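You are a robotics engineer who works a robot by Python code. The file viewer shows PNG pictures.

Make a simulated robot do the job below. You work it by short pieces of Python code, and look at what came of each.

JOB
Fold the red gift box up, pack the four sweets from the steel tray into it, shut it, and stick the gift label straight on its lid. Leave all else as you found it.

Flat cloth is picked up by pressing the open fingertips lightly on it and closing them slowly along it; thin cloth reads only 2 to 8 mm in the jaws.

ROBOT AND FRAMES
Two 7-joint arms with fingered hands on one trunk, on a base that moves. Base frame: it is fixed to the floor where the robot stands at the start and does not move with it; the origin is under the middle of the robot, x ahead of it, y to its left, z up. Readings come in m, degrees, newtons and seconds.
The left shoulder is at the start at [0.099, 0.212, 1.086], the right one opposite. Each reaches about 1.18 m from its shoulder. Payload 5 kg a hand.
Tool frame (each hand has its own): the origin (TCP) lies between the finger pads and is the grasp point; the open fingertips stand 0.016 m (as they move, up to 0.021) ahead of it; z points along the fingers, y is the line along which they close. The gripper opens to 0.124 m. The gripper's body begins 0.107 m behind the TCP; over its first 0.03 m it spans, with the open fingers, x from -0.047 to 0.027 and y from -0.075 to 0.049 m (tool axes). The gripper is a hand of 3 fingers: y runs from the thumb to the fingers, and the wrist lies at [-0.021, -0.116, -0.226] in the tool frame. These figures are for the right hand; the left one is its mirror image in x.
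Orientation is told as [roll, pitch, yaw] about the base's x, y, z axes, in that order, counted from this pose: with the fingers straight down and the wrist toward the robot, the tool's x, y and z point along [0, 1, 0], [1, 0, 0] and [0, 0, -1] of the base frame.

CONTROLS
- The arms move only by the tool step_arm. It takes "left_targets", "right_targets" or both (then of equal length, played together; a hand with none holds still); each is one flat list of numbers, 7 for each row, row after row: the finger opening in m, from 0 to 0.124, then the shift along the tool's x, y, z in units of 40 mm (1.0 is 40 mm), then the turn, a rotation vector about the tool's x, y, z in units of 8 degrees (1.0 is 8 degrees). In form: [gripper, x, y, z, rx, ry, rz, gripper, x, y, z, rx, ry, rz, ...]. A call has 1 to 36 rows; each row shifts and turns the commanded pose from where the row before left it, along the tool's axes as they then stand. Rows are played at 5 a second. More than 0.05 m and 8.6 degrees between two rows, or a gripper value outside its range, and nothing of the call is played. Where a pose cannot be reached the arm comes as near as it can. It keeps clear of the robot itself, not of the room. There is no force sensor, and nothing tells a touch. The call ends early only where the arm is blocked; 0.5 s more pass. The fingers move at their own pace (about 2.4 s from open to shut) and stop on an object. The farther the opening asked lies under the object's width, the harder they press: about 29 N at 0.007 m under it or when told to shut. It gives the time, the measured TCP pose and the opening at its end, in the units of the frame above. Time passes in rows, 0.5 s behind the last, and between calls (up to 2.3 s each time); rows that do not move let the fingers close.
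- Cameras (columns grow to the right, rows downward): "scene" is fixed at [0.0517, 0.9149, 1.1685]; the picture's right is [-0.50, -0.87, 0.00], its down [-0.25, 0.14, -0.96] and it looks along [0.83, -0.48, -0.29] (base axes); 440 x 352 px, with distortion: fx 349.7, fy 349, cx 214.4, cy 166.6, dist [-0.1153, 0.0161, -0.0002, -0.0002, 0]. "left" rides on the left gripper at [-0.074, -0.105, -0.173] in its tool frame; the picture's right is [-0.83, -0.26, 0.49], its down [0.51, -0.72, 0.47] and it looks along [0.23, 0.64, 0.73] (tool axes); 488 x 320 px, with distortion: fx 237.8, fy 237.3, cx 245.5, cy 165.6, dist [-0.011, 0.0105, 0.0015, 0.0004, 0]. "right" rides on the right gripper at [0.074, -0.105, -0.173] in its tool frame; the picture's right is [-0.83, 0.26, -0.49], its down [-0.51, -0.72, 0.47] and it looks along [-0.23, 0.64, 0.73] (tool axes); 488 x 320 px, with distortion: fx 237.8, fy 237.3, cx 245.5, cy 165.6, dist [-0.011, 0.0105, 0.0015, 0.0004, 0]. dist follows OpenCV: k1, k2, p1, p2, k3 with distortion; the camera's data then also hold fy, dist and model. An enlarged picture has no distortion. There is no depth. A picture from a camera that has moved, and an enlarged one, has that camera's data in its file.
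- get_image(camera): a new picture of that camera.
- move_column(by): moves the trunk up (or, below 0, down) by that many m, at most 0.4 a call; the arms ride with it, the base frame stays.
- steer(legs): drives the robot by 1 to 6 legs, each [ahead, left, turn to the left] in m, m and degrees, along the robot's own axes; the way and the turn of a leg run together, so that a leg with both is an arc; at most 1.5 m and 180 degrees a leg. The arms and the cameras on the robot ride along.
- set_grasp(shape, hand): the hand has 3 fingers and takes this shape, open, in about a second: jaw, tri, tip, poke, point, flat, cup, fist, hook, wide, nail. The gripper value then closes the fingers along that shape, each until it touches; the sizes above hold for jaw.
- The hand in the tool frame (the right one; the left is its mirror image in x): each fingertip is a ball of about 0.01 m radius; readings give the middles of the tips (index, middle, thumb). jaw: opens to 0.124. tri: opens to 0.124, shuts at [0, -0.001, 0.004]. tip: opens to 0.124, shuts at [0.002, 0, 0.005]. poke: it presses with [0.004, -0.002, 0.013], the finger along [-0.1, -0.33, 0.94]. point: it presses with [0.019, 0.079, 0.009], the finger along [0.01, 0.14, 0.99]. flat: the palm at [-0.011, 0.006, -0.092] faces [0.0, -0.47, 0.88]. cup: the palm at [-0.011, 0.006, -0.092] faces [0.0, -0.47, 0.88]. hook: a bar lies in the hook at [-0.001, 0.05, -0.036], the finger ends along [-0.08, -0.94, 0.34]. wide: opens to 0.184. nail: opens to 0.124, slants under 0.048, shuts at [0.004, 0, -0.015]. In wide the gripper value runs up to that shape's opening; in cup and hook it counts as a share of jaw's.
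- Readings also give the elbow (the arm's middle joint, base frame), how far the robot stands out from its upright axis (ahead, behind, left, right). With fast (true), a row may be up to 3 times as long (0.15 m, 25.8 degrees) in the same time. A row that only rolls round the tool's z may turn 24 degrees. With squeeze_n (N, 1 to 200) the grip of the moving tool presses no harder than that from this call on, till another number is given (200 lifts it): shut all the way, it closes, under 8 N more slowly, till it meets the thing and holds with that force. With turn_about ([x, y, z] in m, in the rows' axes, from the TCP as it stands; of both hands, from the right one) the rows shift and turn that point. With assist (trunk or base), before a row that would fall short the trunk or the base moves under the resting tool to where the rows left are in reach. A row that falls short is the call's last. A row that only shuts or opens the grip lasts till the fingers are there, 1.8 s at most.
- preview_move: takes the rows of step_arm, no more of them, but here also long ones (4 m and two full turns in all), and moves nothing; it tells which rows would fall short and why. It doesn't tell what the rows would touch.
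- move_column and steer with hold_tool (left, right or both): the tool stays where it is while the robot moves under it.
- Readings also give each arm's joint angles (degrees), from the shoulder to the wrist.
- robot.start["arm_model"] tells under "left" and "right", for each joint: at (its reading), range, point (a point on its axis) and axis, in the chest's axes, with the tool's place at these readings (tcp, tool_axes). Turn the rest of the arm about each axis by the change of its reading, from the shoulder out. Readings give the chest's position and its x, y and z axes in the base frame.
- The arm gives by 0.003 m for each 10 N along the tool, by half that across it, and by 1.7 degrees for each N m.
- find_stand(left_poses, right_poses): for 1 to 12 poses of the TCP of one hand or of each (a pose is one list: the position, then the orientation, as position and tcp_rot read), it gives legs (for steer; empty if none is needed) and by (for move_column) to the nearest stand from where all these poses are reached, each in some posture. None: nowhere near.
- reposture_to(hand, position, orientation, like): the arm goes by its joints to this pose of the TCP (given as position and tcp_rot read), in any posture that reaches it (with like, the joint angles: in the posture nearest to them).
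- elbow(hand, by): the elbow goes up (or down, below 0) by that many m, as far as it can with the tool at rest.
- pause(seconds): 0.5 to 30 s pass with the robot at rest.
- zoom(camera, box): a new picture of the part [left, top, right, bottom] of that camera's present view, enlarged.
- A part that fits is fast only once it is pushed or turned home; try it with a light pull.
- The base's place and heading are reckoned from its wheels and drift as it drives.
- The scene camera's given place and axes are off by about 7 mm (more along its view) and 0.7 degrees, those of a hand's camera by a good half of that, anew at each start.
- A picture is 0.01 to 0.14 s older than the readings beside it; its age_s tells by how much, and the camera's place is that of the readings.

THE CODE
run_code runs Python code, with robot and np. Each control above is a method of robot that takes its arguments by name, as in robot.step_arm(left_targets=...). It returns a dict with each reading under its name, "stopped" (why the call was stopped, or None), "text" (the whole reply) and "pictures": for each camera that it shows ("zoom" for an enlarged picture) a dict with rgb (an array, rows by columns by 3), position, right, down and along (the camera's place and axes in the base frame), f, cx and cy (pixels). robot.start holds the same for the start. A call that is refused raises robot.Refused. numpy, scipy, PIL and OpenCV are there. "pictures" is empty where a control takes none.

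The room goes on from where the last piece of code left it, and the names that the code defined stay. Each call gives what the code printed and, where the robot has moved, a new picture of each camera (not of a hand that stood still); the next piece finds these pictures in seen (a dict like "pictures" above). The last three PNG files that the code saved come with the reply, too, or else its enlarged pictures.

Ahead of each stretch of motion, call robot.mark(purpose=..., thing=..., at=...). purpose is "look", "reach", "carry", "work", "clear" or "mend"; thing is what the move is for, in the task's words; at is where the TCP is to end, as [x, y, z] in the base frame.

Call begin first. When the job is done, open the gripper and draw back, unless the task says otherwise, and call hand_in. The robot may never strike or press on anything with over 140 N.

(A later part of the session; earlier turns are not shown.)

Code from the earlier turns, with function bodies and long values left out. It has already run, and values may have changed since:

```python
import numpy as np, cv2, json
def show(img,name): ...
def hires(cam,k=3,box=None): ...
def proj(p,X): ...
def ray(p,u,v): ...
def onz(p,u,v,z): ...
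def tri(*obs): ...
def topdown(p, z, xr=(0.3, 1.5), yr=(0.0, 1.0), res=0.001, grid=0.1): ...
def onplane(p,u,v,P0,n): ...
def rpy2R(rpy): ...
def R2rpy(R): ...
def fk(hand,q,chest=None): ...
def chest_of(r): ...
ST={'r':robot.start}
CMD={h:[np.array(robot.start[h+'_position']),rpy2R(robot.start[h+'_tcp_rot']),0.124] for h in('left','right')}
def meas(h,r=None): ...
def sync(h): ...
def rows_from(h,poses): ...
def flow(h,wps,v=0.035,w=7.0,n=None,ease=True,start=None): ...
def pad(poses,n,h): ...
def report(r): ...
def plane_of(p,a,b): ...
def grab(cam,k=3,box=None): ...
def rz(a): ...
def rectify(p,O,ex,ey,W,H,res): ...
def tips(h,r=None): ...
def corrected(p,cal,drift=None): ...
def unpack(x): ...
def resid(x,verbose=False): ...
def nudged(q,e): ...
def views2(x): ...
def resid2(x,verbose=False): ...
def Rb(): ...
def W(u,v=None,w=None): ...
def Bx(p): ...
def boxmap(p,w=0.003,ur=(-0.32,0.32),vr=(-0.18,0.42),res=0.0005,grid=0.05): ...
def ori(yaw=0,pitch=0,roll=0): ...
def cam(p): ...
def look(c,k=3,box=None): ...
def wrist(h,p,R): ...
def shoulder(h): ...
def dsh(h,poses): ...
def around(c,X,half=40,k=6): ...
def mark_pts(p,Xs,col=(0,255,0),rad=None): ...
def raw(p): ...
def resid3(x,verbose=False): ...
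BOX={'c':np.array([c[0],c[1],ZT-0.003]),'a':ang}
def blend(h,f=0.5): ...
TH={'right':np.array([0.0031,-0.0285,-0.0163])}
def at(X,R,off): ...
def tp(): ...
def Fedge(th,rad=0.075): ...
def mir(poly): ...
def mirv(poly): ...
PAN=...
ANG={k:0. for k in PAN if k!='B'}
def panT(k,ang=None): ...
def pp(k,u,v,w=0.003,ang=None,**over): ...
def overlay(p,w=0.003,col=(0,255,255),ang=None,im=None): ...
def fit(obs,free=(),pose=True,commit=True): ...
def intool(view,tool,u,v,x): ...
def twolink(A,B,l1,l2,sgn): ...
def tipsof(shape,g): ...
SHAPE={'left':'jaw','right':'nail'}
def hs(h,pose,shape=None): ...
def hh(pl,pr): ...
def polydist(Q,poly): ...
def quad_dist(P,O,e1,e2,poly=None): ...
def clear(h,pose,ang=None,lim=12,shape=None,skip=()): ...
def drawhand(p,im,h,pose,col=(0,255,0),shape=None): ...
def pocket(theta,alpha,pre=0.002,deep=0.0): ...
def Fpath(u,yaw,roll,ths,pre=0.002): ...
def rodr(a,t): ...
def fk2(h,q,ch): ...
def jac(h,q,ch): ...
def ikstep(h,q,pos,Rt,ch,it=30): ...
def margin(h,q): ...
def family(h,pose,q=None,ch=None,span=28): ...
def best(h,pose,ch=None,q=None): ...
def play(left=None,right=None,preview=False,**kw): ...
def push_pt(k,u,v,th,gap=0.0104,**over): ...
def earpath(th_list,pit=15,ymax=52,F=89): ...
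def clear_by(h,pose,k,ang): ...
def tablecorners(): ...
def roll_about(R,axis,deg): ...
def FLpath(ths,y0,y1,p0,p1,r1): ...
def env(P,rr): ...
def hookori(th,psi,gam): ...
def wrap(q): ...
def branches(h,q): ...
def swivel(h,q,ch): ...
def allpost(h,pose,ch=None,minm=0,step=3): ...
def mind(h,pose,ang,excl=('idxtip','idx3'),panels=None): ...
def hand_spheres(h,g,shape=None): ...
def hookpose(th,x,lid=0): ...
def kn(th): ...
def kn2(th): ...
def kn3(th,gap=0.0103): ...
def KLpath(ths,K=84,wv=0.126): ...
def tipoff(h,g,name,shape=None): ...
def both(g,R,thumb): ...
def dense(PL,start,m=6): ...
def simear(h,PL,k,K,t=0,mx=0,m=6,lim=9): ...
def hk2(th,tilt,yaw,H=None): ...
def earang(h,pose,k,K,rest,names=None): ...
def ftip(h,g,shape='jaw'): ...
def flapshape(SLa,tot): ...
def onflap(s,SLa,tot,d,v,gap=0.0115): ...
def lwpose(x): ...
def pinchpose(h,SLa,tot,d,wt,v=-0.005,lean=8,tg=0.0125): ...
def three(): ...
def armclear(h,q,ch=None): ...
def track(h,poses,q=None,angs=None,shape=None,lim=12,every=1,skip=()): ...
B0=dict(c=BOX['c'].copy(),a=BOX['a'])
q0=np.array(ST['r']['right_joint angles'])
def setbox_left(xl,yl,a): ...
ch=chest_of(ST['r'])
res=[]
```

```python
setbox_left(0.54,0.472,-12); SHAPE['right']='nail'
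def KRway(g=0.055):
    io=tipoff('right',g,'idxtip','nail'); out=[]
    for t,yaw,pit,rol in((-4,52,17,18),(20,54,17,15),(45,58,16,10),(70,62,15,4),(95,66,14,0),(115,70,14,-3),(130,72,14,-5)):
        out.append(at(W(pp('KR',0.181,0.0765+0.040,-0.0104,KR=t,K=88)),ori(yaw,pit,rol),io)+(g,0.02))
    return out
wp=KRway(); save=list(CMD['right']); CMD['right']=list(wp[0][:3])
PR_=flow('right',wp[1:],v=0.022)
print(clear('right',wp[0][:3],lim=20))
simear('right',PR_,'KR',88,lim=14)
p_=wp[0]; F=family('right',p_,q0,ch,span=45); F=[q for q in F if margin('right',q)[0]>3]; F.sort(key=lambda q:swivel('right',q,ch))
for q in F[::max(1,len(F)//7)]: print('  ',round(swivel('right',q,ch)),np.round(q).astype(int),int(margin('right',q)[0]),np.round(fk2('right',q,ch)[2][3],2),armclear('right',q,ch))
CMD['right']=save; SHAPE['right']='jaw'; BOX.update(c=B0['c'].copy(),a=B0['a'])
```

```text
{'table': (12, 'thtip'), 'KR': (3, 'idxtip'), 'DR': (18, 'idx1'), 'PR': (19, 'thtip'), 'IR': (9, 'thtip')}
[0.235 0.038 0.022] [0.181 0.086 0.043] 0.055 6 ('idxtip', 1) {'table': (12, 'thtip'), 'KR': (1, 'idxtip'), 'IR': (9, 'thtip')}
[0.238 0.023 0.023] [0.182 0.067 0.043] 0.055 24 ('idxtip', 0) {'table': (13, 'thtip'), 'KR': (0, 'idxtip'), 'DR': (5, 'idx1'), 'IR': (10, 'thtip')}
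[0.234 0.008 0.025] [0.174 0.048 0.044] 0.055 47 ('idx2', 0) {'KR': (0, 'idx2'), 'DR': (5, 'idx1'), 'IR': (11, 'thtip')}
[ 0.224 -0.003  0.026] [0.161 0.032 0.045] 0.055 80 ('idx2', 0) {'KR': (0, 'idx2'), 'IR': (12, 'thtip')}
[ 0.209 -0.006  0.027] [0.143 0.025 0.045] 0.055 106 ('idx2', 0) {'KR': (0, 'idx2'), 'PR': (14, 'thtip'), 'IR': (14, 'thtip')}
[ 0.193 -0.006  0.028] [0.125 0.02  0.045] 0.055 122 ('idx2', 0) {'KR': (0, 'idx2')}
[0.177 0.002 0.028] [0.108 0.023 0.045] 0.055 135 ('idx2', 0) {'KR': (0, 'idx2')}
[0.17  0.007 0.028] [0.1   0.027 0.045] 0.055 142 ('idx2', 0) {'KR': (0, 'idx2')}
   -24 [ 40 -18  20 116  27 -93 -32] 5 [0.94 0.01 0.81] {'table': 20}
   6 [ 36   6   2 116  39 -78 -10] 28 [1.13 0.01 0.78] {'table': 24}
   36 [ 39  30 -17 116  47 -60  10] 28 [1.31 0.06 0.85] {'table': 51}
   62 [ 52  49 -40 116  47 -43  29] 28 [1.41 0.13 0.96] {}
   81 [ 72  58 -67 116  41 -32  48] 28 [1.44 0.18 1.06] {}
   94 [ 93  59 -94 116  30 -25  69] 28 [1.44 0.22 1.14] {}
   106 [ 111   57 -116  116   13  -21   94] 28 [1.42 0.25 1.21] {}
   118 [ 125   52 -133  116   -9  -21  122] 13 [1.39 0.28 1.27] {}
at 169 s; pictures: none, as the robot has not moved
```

```python
LREL=(Bx(CMD['left'][0]),Rb().T@CMD['left'][1]); print(LREL[0])
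pR=CMD['right'][0]; RR=CMD['right'][1]
Rup=roll_about(ori(84,6,0),[1,0,0],10)
wp=[(pR+[0,0,0.018],RR,0.102,0.012),(pR+[0.002,0,0.06],RR,0.108,0.03),(W(0.150,-0.012,0.128),Rup,0.124,0.035)]
PR_=flow('right',wp,v=0.035)
for p_ in PR_: print(np.round(Bx(p_[0]),3),clear('right',p_,lim=14))
PL_=[(CMD['left'][0],CMD['left'][1],g) for g in(0.010,0.0)]
robot.mark(purpose='clear',thing='floor of the red gift box',at=list(map(float,PR_[-1][0])))
r=play(PL_,PR_)
r=robot.set_grasp(shape='nail',hand='right'); ST['r']=r; SHAPE['right']='nail'; CMD['right'][2]=0.124; tp()
q0=np.array(r['right_joint angles']); ch=chest_of(r)
F=family('right',tuple(CMD['right']),q0,ch,span=45); F=[q for q in F if margin('right',q)[0]>3]; F.sort(key=lambda q:swivel('right',q,ch))
for q in F[::max(1,len(F)//9)]: print('  ',round(swivel('right',q,ch)),np.round(q).astype(int),int(margin('right',q)[0]),np.round(fk2('right',q,ch)[2][3],2),armclear('right',q,ch))
vr=look('right',3); show(overlay(vr),'a.png')
```

```text
[-0.1258 -0.0074  0.0267]
[ 0.124 -0.021  0.012] {'table': (-4, 'thtip'), 'B': (-5, 'idxtip'), 'SR': (-7, 'thtip'), 'PR': (8, 'thtip')}
[ 0.124 -0.021  0.026] {'table': (10, 'thtip'), 'B': (8, 'idxtip'), 'SR': (7, 'thtip')}
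[ 0.125 -0.021  0.051] {}
[ 0.128 -0.021  0.082] {}
[ 0.141 -0.016  0.112] {}
[ 0.15  -0.012  0.128] {}
t=171.1 stopped: None
  left [0.6073 0.4706 0.8464] rot [8.0, 0.3, -4.5] w 0.0034 err mm [-0.9 -0.6  0.6] deg 0.1 elbow [0.4053, 0.0522, 0.9539] q [67.2, 31.0, -31.9, 88.0, 80.2, -92.8, -74.9]
  right [0.8823 0.4453 0.9472] rot [-9.9, -7.0, 170.6] w 0.1165 err mm [-0.4  0.9  0.1] deg 0.2 elbow [1.4064, 0.2647, 1.321] q [133.4, 54.2, -123.5, 120.0, 78.9, -23.9, -0.7]
  left tool [[-0.0107, 0.0076, 0.0055], [0.0163, 0.0083, 0.0043], [-0.0001, -0.0163, 0.0027]] box [[-0.1191, -0.0179, 0.0201], [-0.1184, 0.0087, 0.025], [-0.143, -0.0079, 0.0244]]
  right tool [[0.0013, 0.0659, 0.0051], [-0.0143, -0.0041, -0.0521], [0.0, -0.0718, 0.0017]] box [[0.0836, -0.0059, 0.1308], [0.1605, -0.0069, 0.1809], [0.2203, -0.0169, 0.1176]]
   0 [  49    1    2  120   40 -111  -48] 4 [1.07 0.11 0.82] {'table': 24}
   14 [  50   12   -5  120   49 -102  -38] 12 [1.16 0.13 0.83] {'table': 36}
   28 [ 52  24 -14 120  57 -92 -31] 23 [1.24 0.15 0.87] {'table': 56}
   42 [ 56  35 -24 120  63 -81 -24] 23 [1.32 0.17 0.92] {}
   55 [ 63  45 -36 120  67 -70 -19] 23 [1.37 0.2  0.98] {}
   67 [ 73  52 -49 120  71 -61 -15] 23 [1.41 0.21 1.05] {}
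   76 [ 84  56 -64 120  73 -53 -12] 23 [1.42 0.23 1.11] {}
   85 [ 97  58 -79 120  75 -45  -9] 23 [1.43 0.24 1.16] {}
   92 [109  59 -94 120  76 -39  -7] 23 [1.43 0.25 1.21] {}
   100 [ 122   58 -109  120   78  -32   -4] 23 [1.42 0.26 1.26] {}
   109 [ 134   54 -123  120   79  -24    0] 23 [1.41 0.26 1.32] {}
   119 [ 144   49 -137  120   78  -15    5] 9 [1.38 0.27 1.38] {}
at 174 s; pictures: scene, right, left, a.png
```

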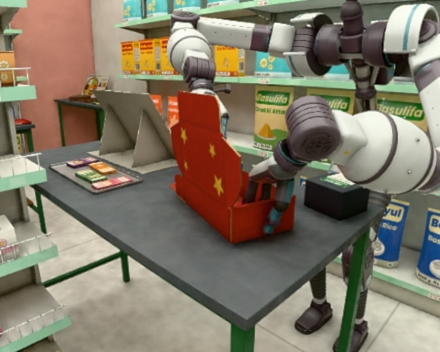

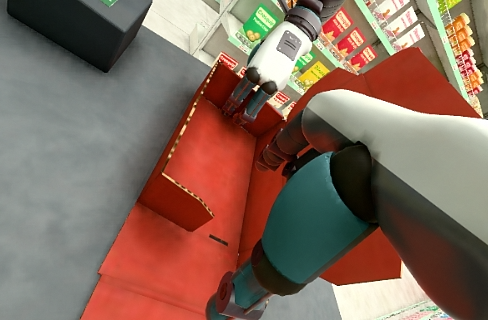

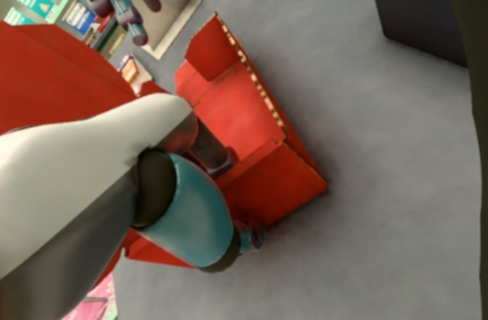

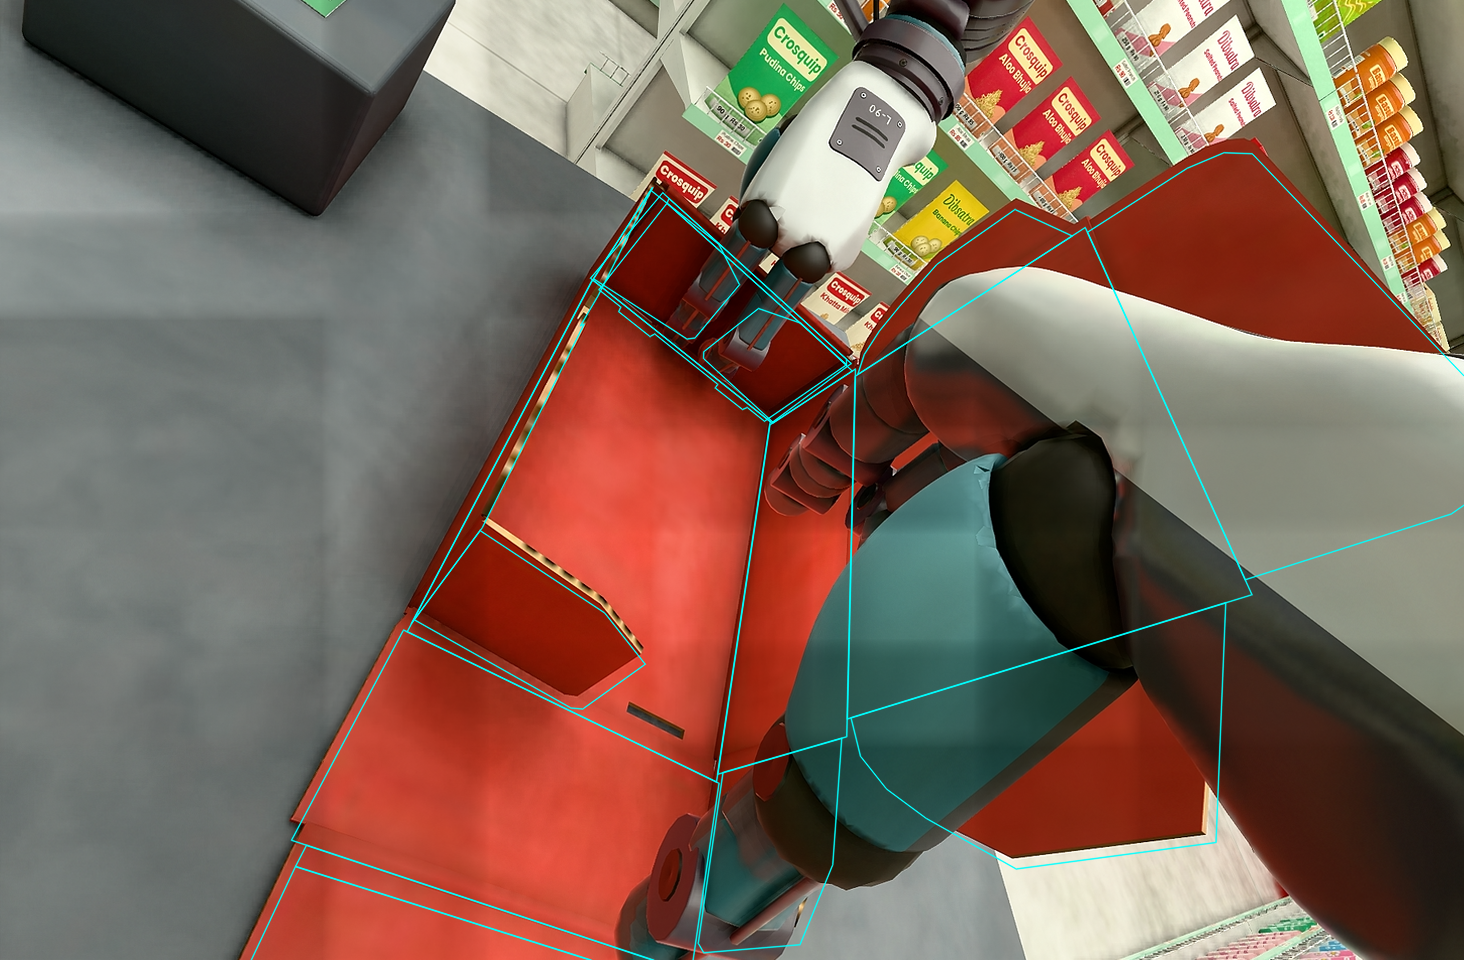

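```python
vz=around('right',W(-0.12,0.0,0.025),half=50,k=12); im=np.clip((vz['rgb']/255.)**0.5*255,0,255).astype(np.uint8); show(im,'a.png')
vz3=around('scene',W(-0.125,0.078,0.05),half=36,k=14); im=np.clip((vz3['rgb']/255.)**0.7*255,0,255).astype(np.uint8); show(im,'b.png')
```

```text
at 177 s; pictures: a.png, b.png
```

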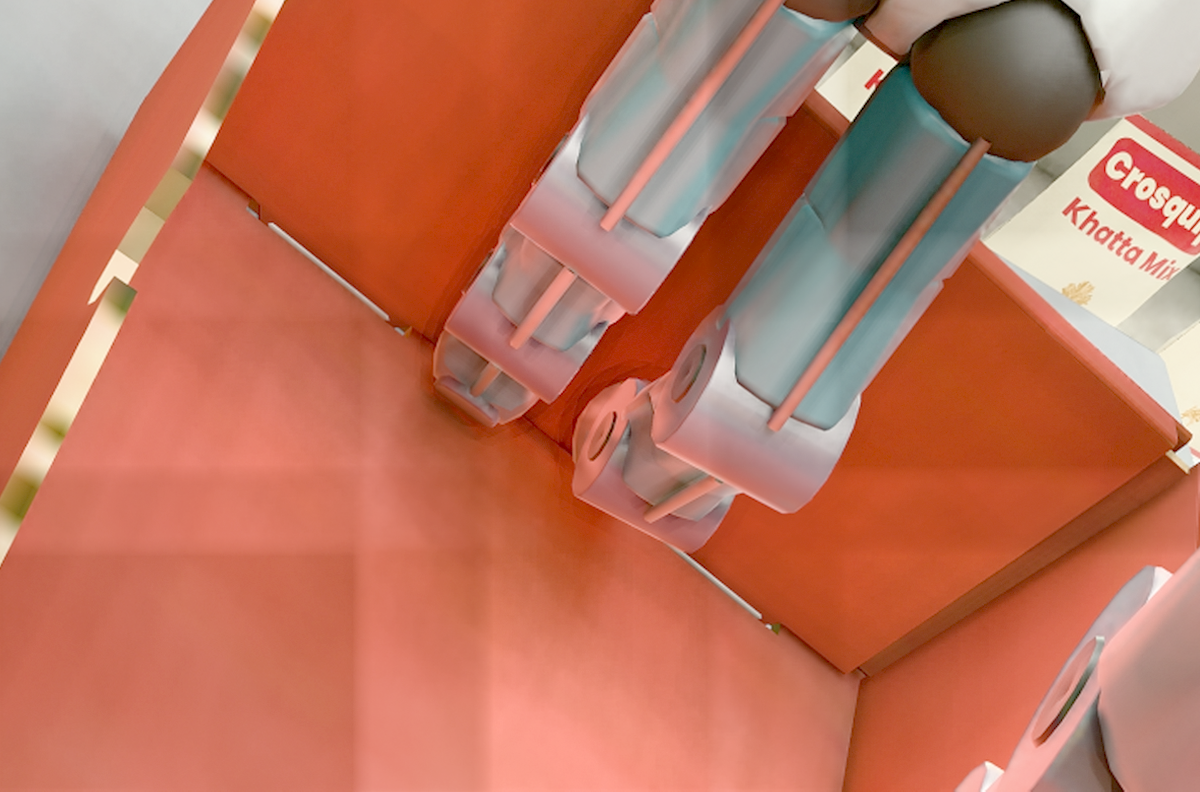

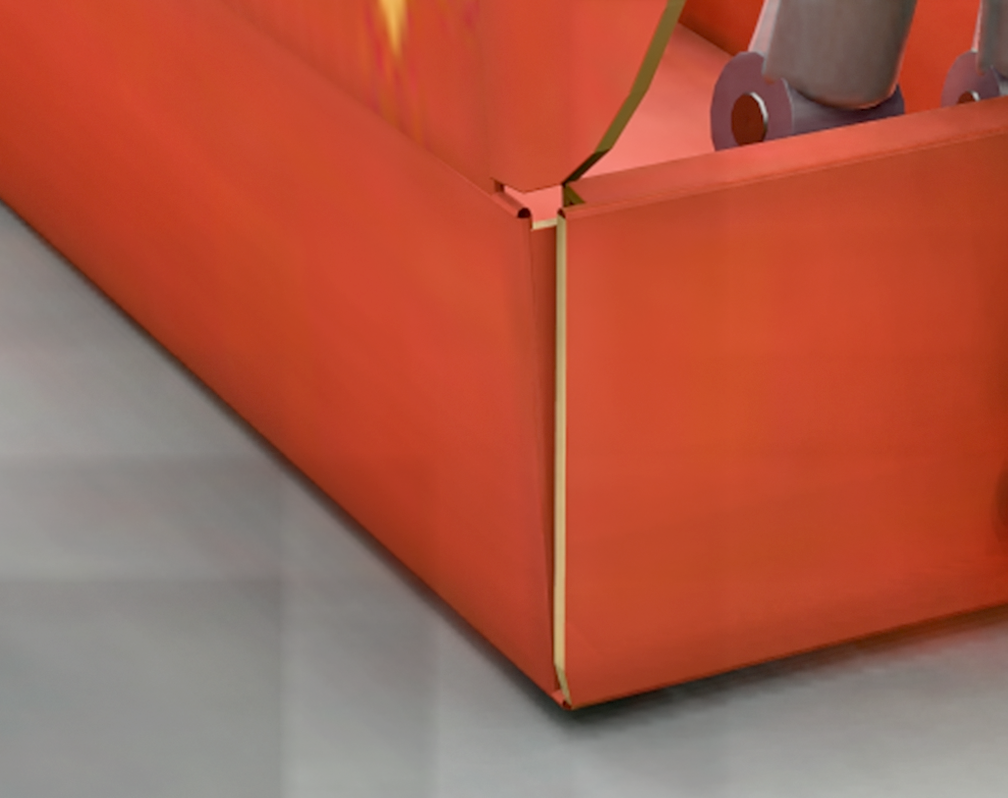

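```python
robot.mark(purpose='reach',thing='right back ear of the red gift box',at=[0.88,0.445,0.947])
r=robot.elbow(hand='right',by=-0.38); ST['r']=r; print(r['stopped'],r['right_joint angles'],r['right_elbow'],r['right_position'],r['left_position'])
sync('right'); CMD['right'][2]=0.124
B0=dict(c=BOX['c'].copy(),a=BOX['a'])
setbox_left(0.541,0.472,-12); 
pl=(W(LREL[0]+[0,0,-0.003]),Rb()@LREL[1],0.0)
io=tipoff('right',0.06,'idxtip','nail')
pre=at(W(0.222,0.060,0.075),ori(58,15,16),io)+(0.06,)
PL_=flow('left',[pl],v=0.012,w=2); n=len(PL_)
PR_=flow('right',[(W(0.235,0.0,0.125),ori(76,9,0),0.10),pre],v=0.03,n=n+2)
print(n)
B1=dict(c=BOX['c'].copy(),a=BOX['a'])
for i,p_ in enumerate(PR_):
    l=PL_[min(i,n-1)]; s=np.linalg.norm(l[0]-CMD['left'][0])/np.linalg.norm(pl[0]-CMD['left'][0])
    BOX.update(c=B0['c']+s*(B1['c']-B0['c']),a=B0['a']+s*(B1['a']-B0['a'])); print(round(s,2),np.round(Bx(p_[0]),3),clear('right',p_,lim=25))
BOX.update(B1); track('left',PL_[-1:],skip=tuple(PAN)); track('right',PR_,every=3,skip=tuple(PAN))
BOX.update(c=B0['c'].copy(),a=B0['a'])
play(PL_,PR_,preview=True)
```

```text
None [58.7, 38.9, -28.0, 120.0, 64.5, -76.9, -22.5] [1.3399, 0.1821, 0.9439] [0.882, 0.4455, 0.9468] [0.6076, 0.4709, 0.8464]
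7
0.08 [ 0.158 -0.018  0.128] {}
0.25 [ 0.175 -0.029  0.127] {}
0.42 [ 0.192 -0.033  0.126] {}
0.58 [ 0.208 -0.026  0.125] {}
0.75 [ 0.224 -0.014  0.118] {}
0.92 [0.239 0.001 0.106] {}
1.0 [0.248 0.015 0.09 ] {}
1.0 [0.251 0.03  0.07 ] {'DR': (23, 'idx1')}
1.0 [0.252 0.039 0.059] {'KR': (24, 'idx3'), 'DR': (23, 'idx1')}
0 [-0.126 -0.007  0.024] 0.0  [ 69  34 -31  82  85 -98 -87] 16 arm {} {'table': (8, 'idxtip')}
0 [0.217 0.034 0.128] 0.12  [ 57  39 -27 122  64 -77 -19] 22 arm {} {}
3 [0.236 0.    0.125] 0.099  [ 51  40 -23 128  59 -77  -2] 15 arm {} {}
6 [0.248 0.015 0.09 ] 0.073  [ 41  39 -17 126  57 -69   6] 17 arm {} {}
8 [0.252 0.039 0.059] 0.06  [ 37  38 -14 122  56 -64   7] 21 arm {} {}
9 rows; every row is in reach
left fingertips at the last pose, as now bent (base frame): [[0.544, 0.455, 0.837], [0.551, 0.479, 0.841], [0.524, 0.469, 0.84]]
right fingertips at the last pose, as now bent (base frame): [[0.876, 0.478, 0.889], [0.954, 0.437, 0.926], [0.967, 0.379, 0.858]]
at 181 s; pictures: scene
```

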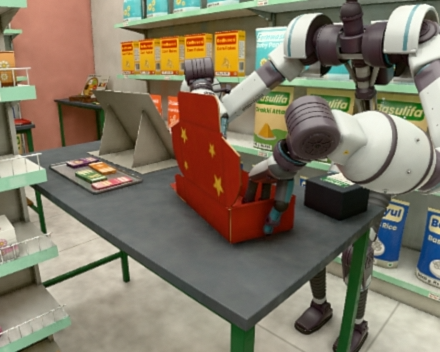

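```python
robot.mark(purpose='carry',thing='red gift box',at=list(map(float,PL_[-1][0])))
r=play(PL_,PR_); BOX.update(c=B1['c'].copy(),a=B1['a']); ANG.update(SL=90,PL=75,IL=105); tp()
vs=around('scene',W(0.0,0.04,0.10),half=120,k=5); show(overlay(vs),'a.png')
vl=look('left',3); show(overlay(vl),'b.png')
vr=look('right',3); show(overlay(vr),'c.png')
```

```text
t=183.5 stopped: None
  left [0.5414 0.4644 0.8435] rot [7.8, 0.4, -11.7] w 0.0034 err mm [ 1.3 -0.2  0.7] deg 0.3 elbow [0.3847, 0.0492, 0.9713] q [69.2, 34.0, -31.3, 82.0, 84.4, -98.2, -87.0]
  right [0.9223 0.4312 0.8775] rot [16.4, -14.3, 131.6] w 0.0625 err mm [ 2.7 -0.5 -0.4] deg 0.3 elbow [1.3594, 0.0584, 0.8794] q [37.2, 37.5, -13.7, 122.3, 56.1, -64.5, 6.8]
  left tool [[-0.0093, 0.0062, 0.0043], [0.0155, 0.0074, 0.0043], [-0.0004, -0.0167, 0.0026]] box [[-0.1183, -0.0159, 0.0188], [-0.1172, 0.0086, 0.0222], [-0.1412, -0.0075, 0.0219]]
  right tool [[0.0013, 0.0375, -0.0039], [-0.0124, -0.0044, -0.0571], [0.0015, -0.0423, -0.0011]] box [[0.2264, 0.0602, 0.0716], [0.2852, 0.0519, 0.107], [0.2876, 0.0139, 0.0494]]
at 183 s; pictures: scene, right, left, a.png, b.png, c.png
```

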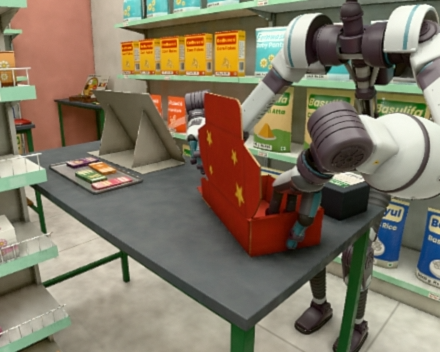

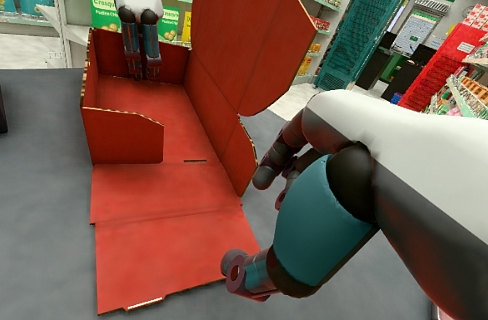

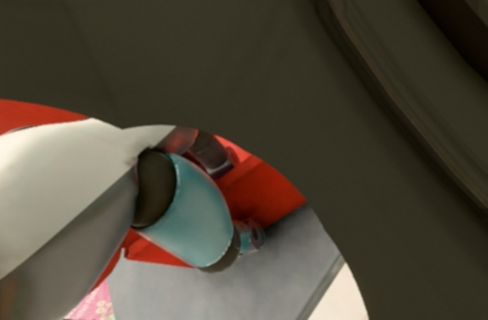

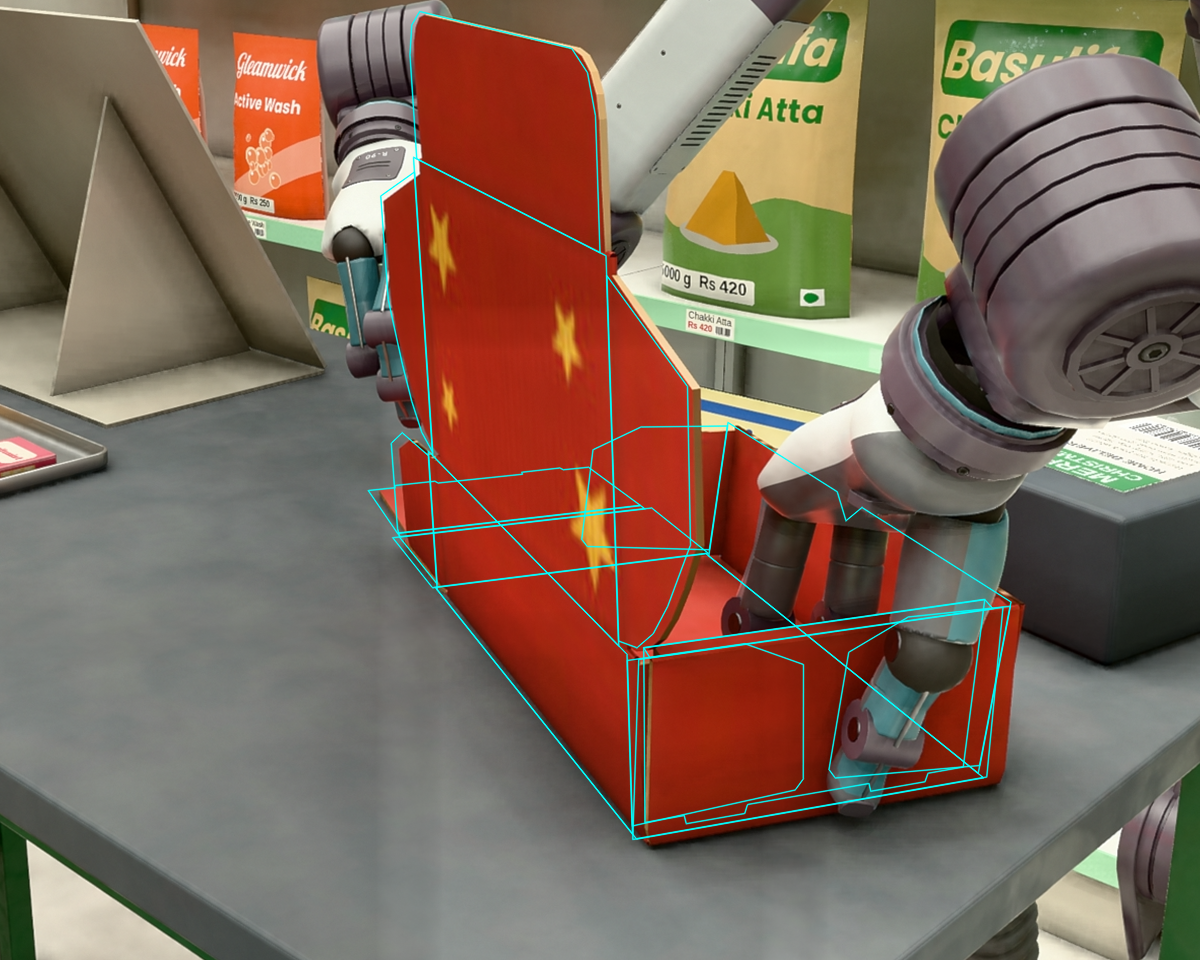

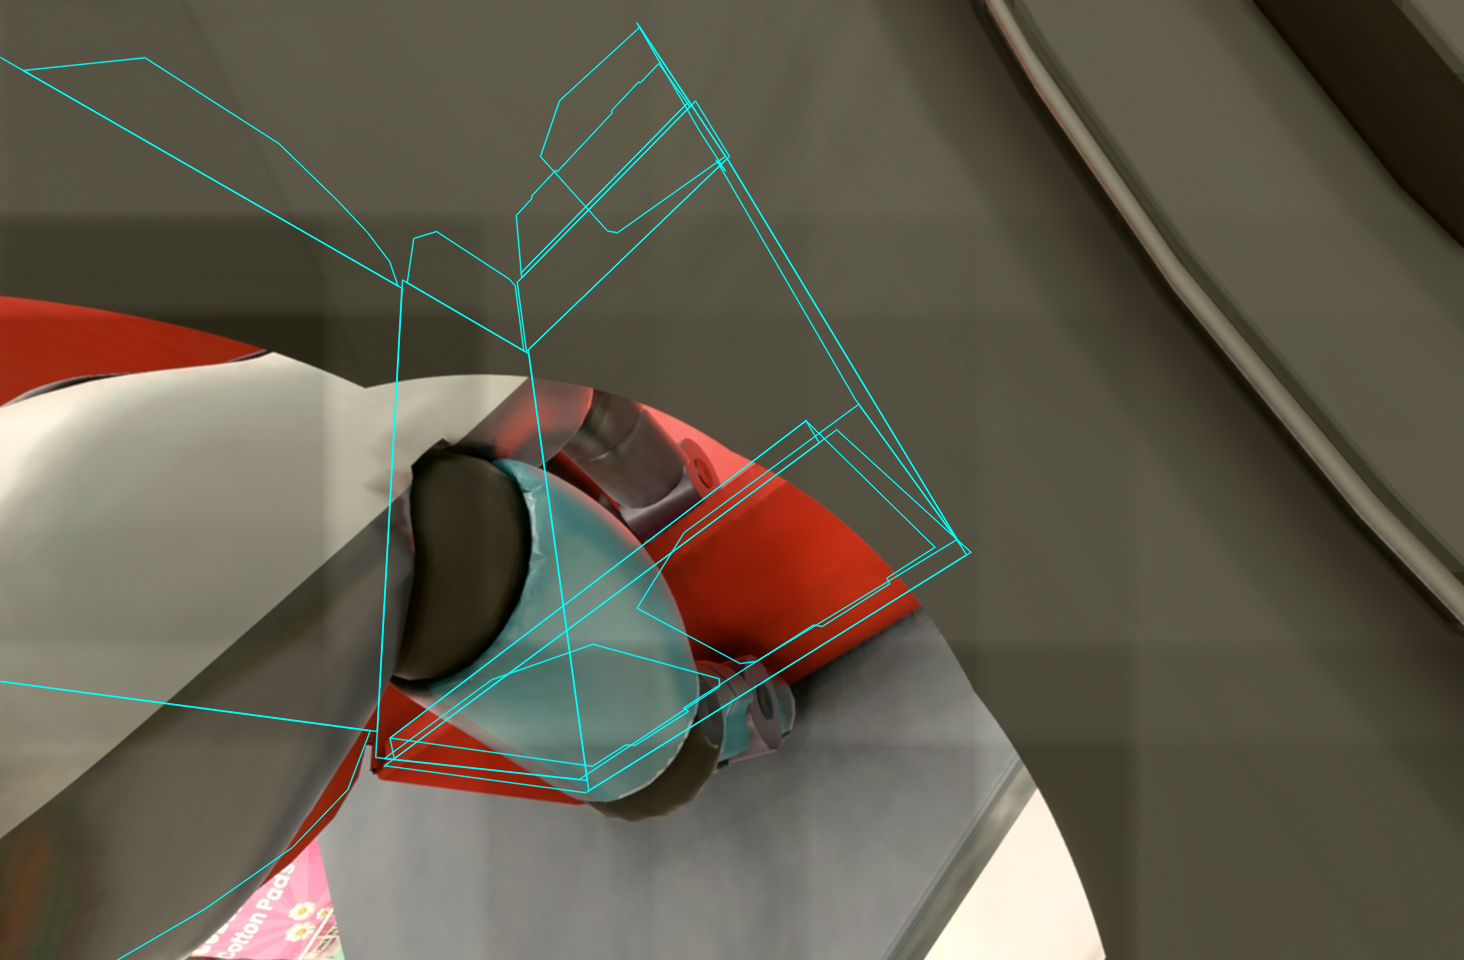

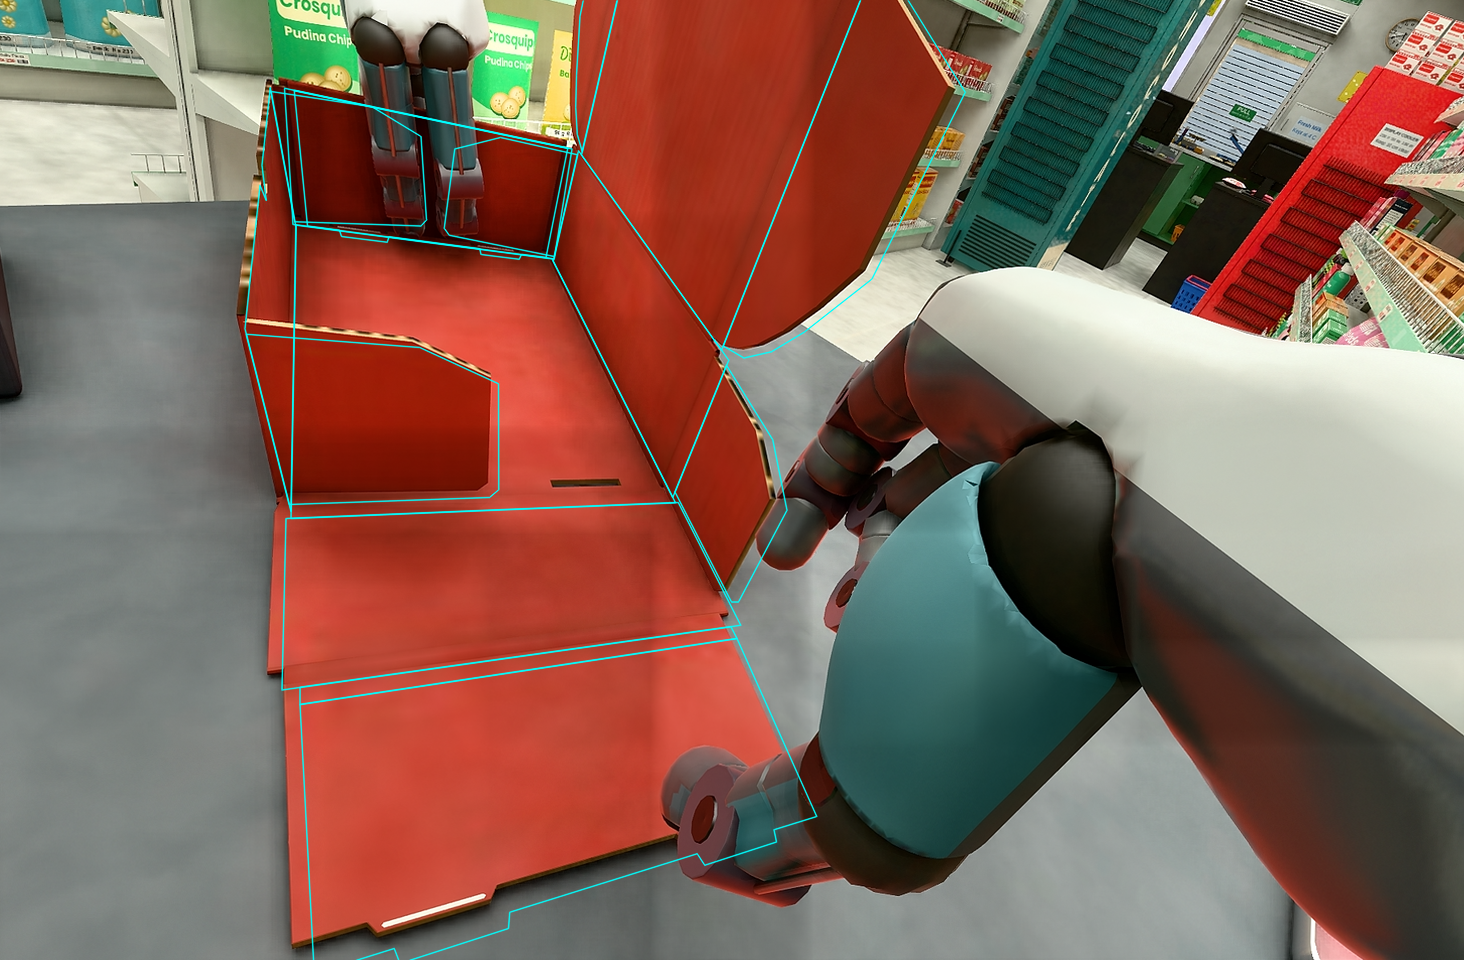

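```python
fit([(vs,('Lid',-0.1175,0.301,0.003),615,256),(vs,('DL',-0.1825,0.2715,0.003),701,386),(vs,('DR',0.1825,0.2715,0.0),384,200),(vs,('T',0.092,0.37,0.0),420,15),(vs,('KR',0.1975,0.1335,0.0),399,449),(vs,('F',-0.1253,-0.1514,0.003),1019,603),(vs,('IR',0.2828,0.0705,0.003),379,492),(vs,('SL',-0.129,0.078,0.003),646,838),
(vr,('SR',0.2035,-0.078,0.003),267,670),(vr,('SR',0.2035,0.078,0.003),728,613),(vr,('IR',0.2828,-0.0705,0.003),292,943),(vr,('IR',0.2828,-0.027,0.003),497,886),(vr,('B',0.1219,0.0405),586,482),(vr,('F',0.1253,-0.1514,0.003),246,316),(vr,('F',-0.1253,-0.1514,0.003),273,79),(vr,('DR',0.1825,0.2715,0.003),950,90),(vr,('DR',0.1825,0.217,0.003),863,269),(vr,('KR',0.1975,0.1335,0.003),770,498),(vr,('FR',0.1975,-0.1335,0.0),491,380)],free=['K','Lid','F','FR'],pose=True)
show(overlay(vs),'a.png'); show(overlay(vr),'b.png'); tp()
```

```text
box [0.6597 0.4422 0.8191] -12.13 moved(box frame) mm [-4.1 -4.5  0. ] {'K': np.float64(86.1), 'Lid': np.float64(-0.4), 'F': np.float64(86.3), 'FR': np.float64(85.0)}
 res [1.3 3.1 2.7 2.5 4.7 2.  1.  4.1 2.3 1.2 4.2 6.8 2.6 1.9 1.2 4.1 5.  2.7 2.5] nudge mm [array([-0.4,  0.6, -0.2]), array([ 1.7, -2.5,  0.3])]
  left tool [[-0.0093, 0.0062, 0.0043], [0.0155, 0.0074, 0.0043], [-0.0004, -0.0167, 0.0026]] box [[-0.1141, -0.0117, 0.0188], [-0.1131, 0.0129, 0.0222], [-0.1371, -0.0033, 0.0219]]
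  right tool [[0.0013, 0.0375, -0.0039], [-0.0124, -0.0044, -0.0571], [0.0015, -0.0423, -0.0011]] box [[0.2304, 0.0652, 0.0716], [0.2892, 0.057, 0.107], [0.2917, 0.0191, 0.0494]]
at 183 s; pictures: a.png, b.png
```

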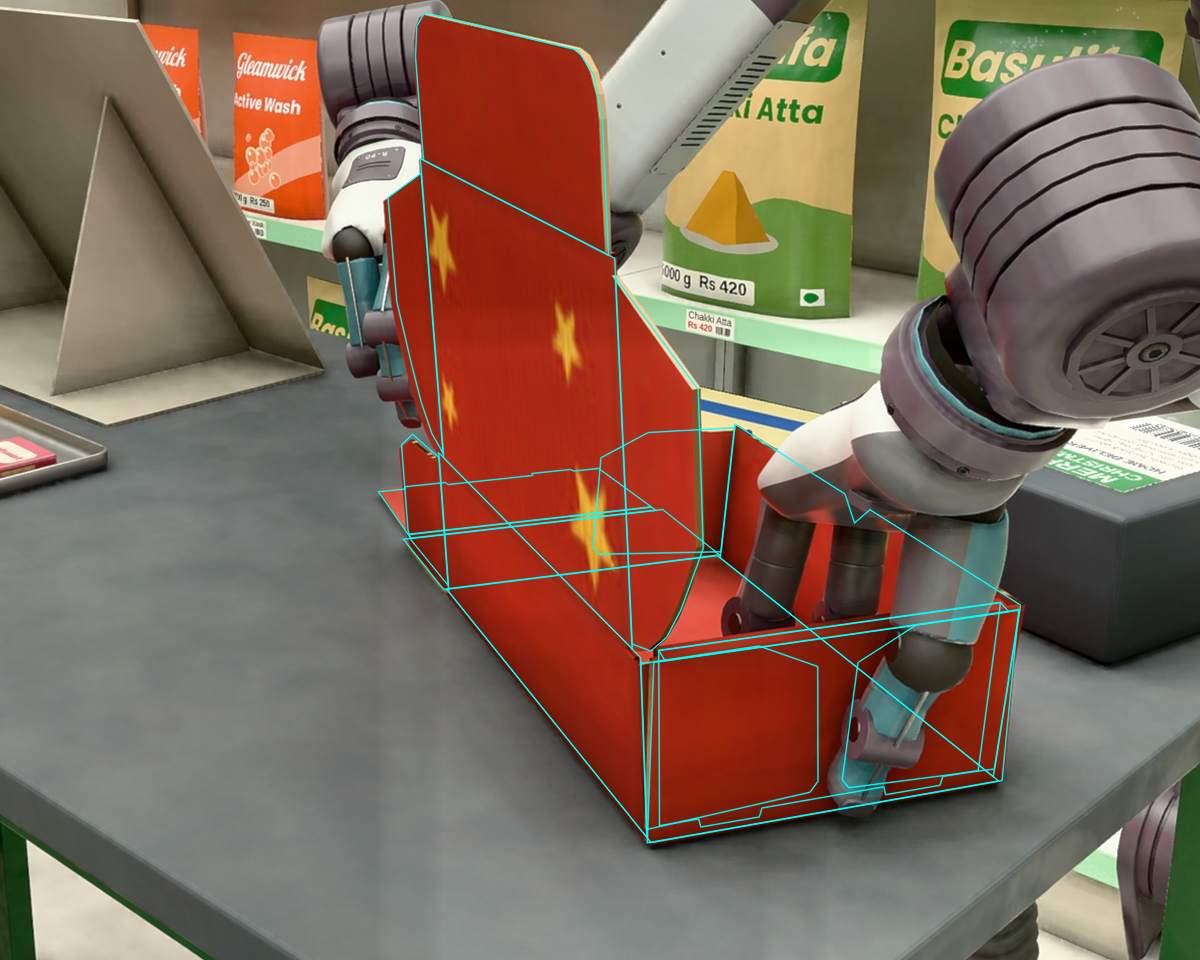

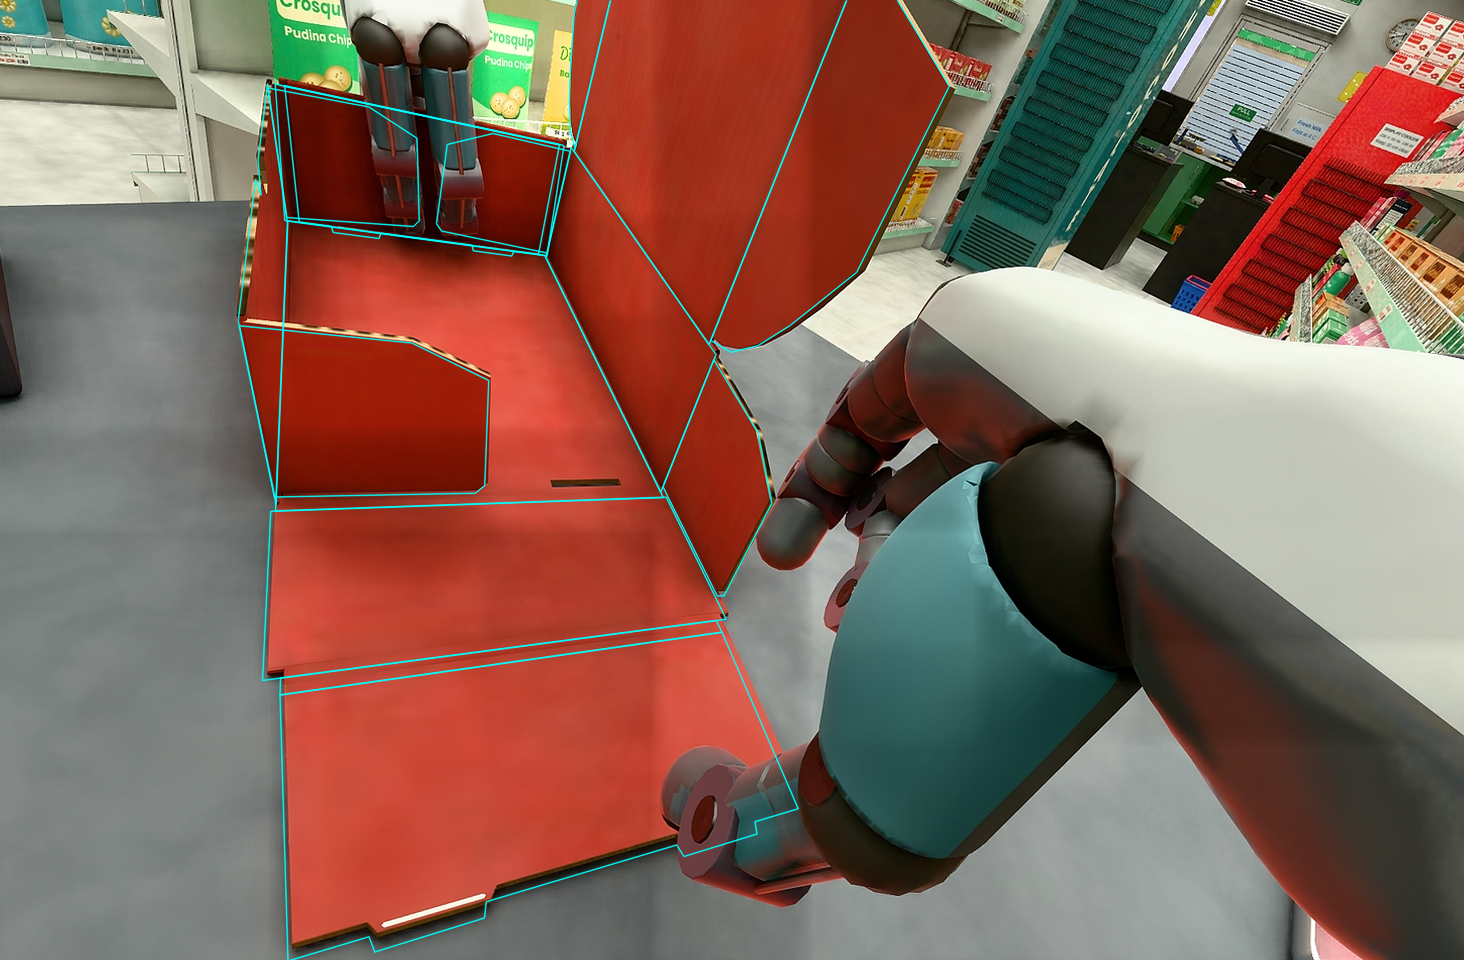

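```python
g=0.06; io=np.array([0.0013,0.0375,-0.0039])
def kr(t,yaw,pit,rol,gap=0.0104,u=0.181): return at(W(pp('KR',u,0.0765+0.041,-gap,KR=t,K=88)),ori(yaw,pit,rol),io)+(g,0.02)
wp=[at(W(0.218,0.094,0.054),ori(55,17,19),io)+(g,0.025),at(W(0.190,0.100,0.046),ori(53,17,20),io)+(g,0.02),kr(18,54,17,19),kr(42,57,18,16),kr(66,61,19,9),kr(90,66,20,2),kr(108,70,20,-3),kr(122,72,20,-5)]
PR_=flow('right',wp,v=0.022)
simear('right',PR_,'KR',88,lim=12)
track('right',PR_,every=3,skip=tuple(PAN))
print(hh(tuple(CMD['left']),PR_[-1]))
```

```text
[0.285 0.031 0.048] [0.223 0.077 0.068] 0.06 0 ('idxtip', 16) {}
[0.275 0.045 0.036] [0.216 0.094 0.057] 0.06 0 ('idxtip', 12) {}
[0.257 0.05  0.03 ] [0.199 0.1   0.051] 0.06 0 ('idxtip', 9) {'KR': (9, 'idxtip')}
[0.243 0.046 0.027] [0.185 0.097 0.048] 0.06 0 ('idxtip', 6) {'KR': (6, 'idxtip')}
[0.239 0.025 0.026] [0.181 0.075 0.047] 0.06 17 ('idxtip', 0) {'KR': (0, 'idxtip'), 'DR': (11, 'idx1')}
[0.236 0.008 0.025] [0.176 0.054 0.048] 0.06 39 ('idxtip', 0) {'KR': (0, 'idxtip'), 'DR': (4, 'idx1'), 'IR': (12, 'thtip')}
[ 0.228 -0.004  0.024] [0.165 0.037 0.048] 0.06 62 ('idx2', 0) {'KR': (0, 'idx2'), 'IR': (11, 'thtip')}
[ 0.216 -0.008  0.023] [0.15  0.027 0.049] 0.06 87 ('idx2', 0) {'KR': (0, 'idx2'), 'PR': (11, 'thtip'), 'IR': (10, 'thtip')}
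[ 0.202 -0.009  0.022] [0.133 0.02  0.049] 0.06 106 ('idx2', 1) {'table': (12, 'thtip'), 'KR': (1, 'idx2'), 'SR': (9, 'thtip'), 'PR': (9, 'thtip'), 'IR': (10, 'thtip')}
[ 0.186 -0.002  0.022] [0.115 0.02  0.048] 0.06 122 ('idx2', 0) {'table': (12, 'thtip'), 'KR': (0, 'idx2'), 'SR': (9, 'thtip')}
[0.178 0.002 0.022] [0.105 0.022 0.048] 0.06 130 ('idx2', 0) {'table': (12, 'thtip'), 'KR': (0, 'idx2'), 'SR': (9, 'thtip')}
0 [0.253 0.056 0.051] 0.06  [ 37  36 -14 120  56 -63   6] 23 arm {} {}
3 [0.212 0.073 0.031] 0.06  [ 39  31 -16 116  50 -61   9] 27 arm {'table': 56} {}
6 [0.195 0.019 0.03 ] 0.06  [ 37  31 -20 123  44 -61   7] 21 arm {} {}
9 [0.149 0.012 0.03 ] 0.06  [ 42  30 -29 122  39 -59  -5] 22 arm {'table': 59} {'table': (12, 'thtip')}
10 [0.14  0.016 0.03 ] 0.06  [ 44  30 -30 121  39 -59  -6] 23 arm {'table': 55} {'table': (12, 'thtip')}
(145, 'mid1', 'idx1')
at 183 s; pictures: none, as the robot has not moved
```

```python
PL_=[(CMD['left'][0]+[0,0,-0.0015],CMD['left'][1],0.0),(CMD['left'][0]+[0,0,-0.003],CMD['left'][1],0.0)]
robot.mark(purpose='work',thing='right back ear of the red gift box',at=list(map(float,PR_[-1][0])))
r=play(PL_,PR_); ANG['KR']=130; tp()
vs=around('scene',W(0.0,0.04,0.10),half=120,k=5); show(overlay(vs),'a.png')
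vr=look('right',3); show(overlay(vr),'c.png')
```

```text
t=186.2 stopped: None
  left [0.5402 0.4659 0.84  ] rot [7.8, 0.5, -11.7] w 0.0024 err mm [0.1 1.3 0.2] deg 0.3 elbow [0.3847, 0.0473, 0.9698] q [69.1, 33.8, -31.4, 81.7, 84.2, -98.1, -87.1]
  right [0.8019 0.4283 0.8474] rot [-5.7, -19.9, 151.7] w 0.06 err mm [ 1.7  0.2 -1.3] deg 0.4 elbow [1.2944, 0.095, 0.8565] q [43.5, 30.2, -30.1, 121.0, 38.7, -58.8, -6.2]
  left tool [[-0.008, 0.0058, 0.0051], [0.0152, 0.0077, 0.0035], [-0.0004, -0.0167, 0.0026]] box [[-0.1161, -0.0091, 0.0147], [-0.1143, 0.0137, 0.0194], [-0.1386, -0.0021, 0.0184]]
  right tool [[0.0005, 0.0407, -0.0041], [-0.0124, -0.0044, -0.0571], [0.0008, -0.0414, -0.0059]] box [[0.1062, 0.0257, 0.0459], [0.1667, 0.0161, 0.0814], [0.1808, 0.0036, 0.0196]]
at 186 s; pictures: scene, right, a.png, c.png
```

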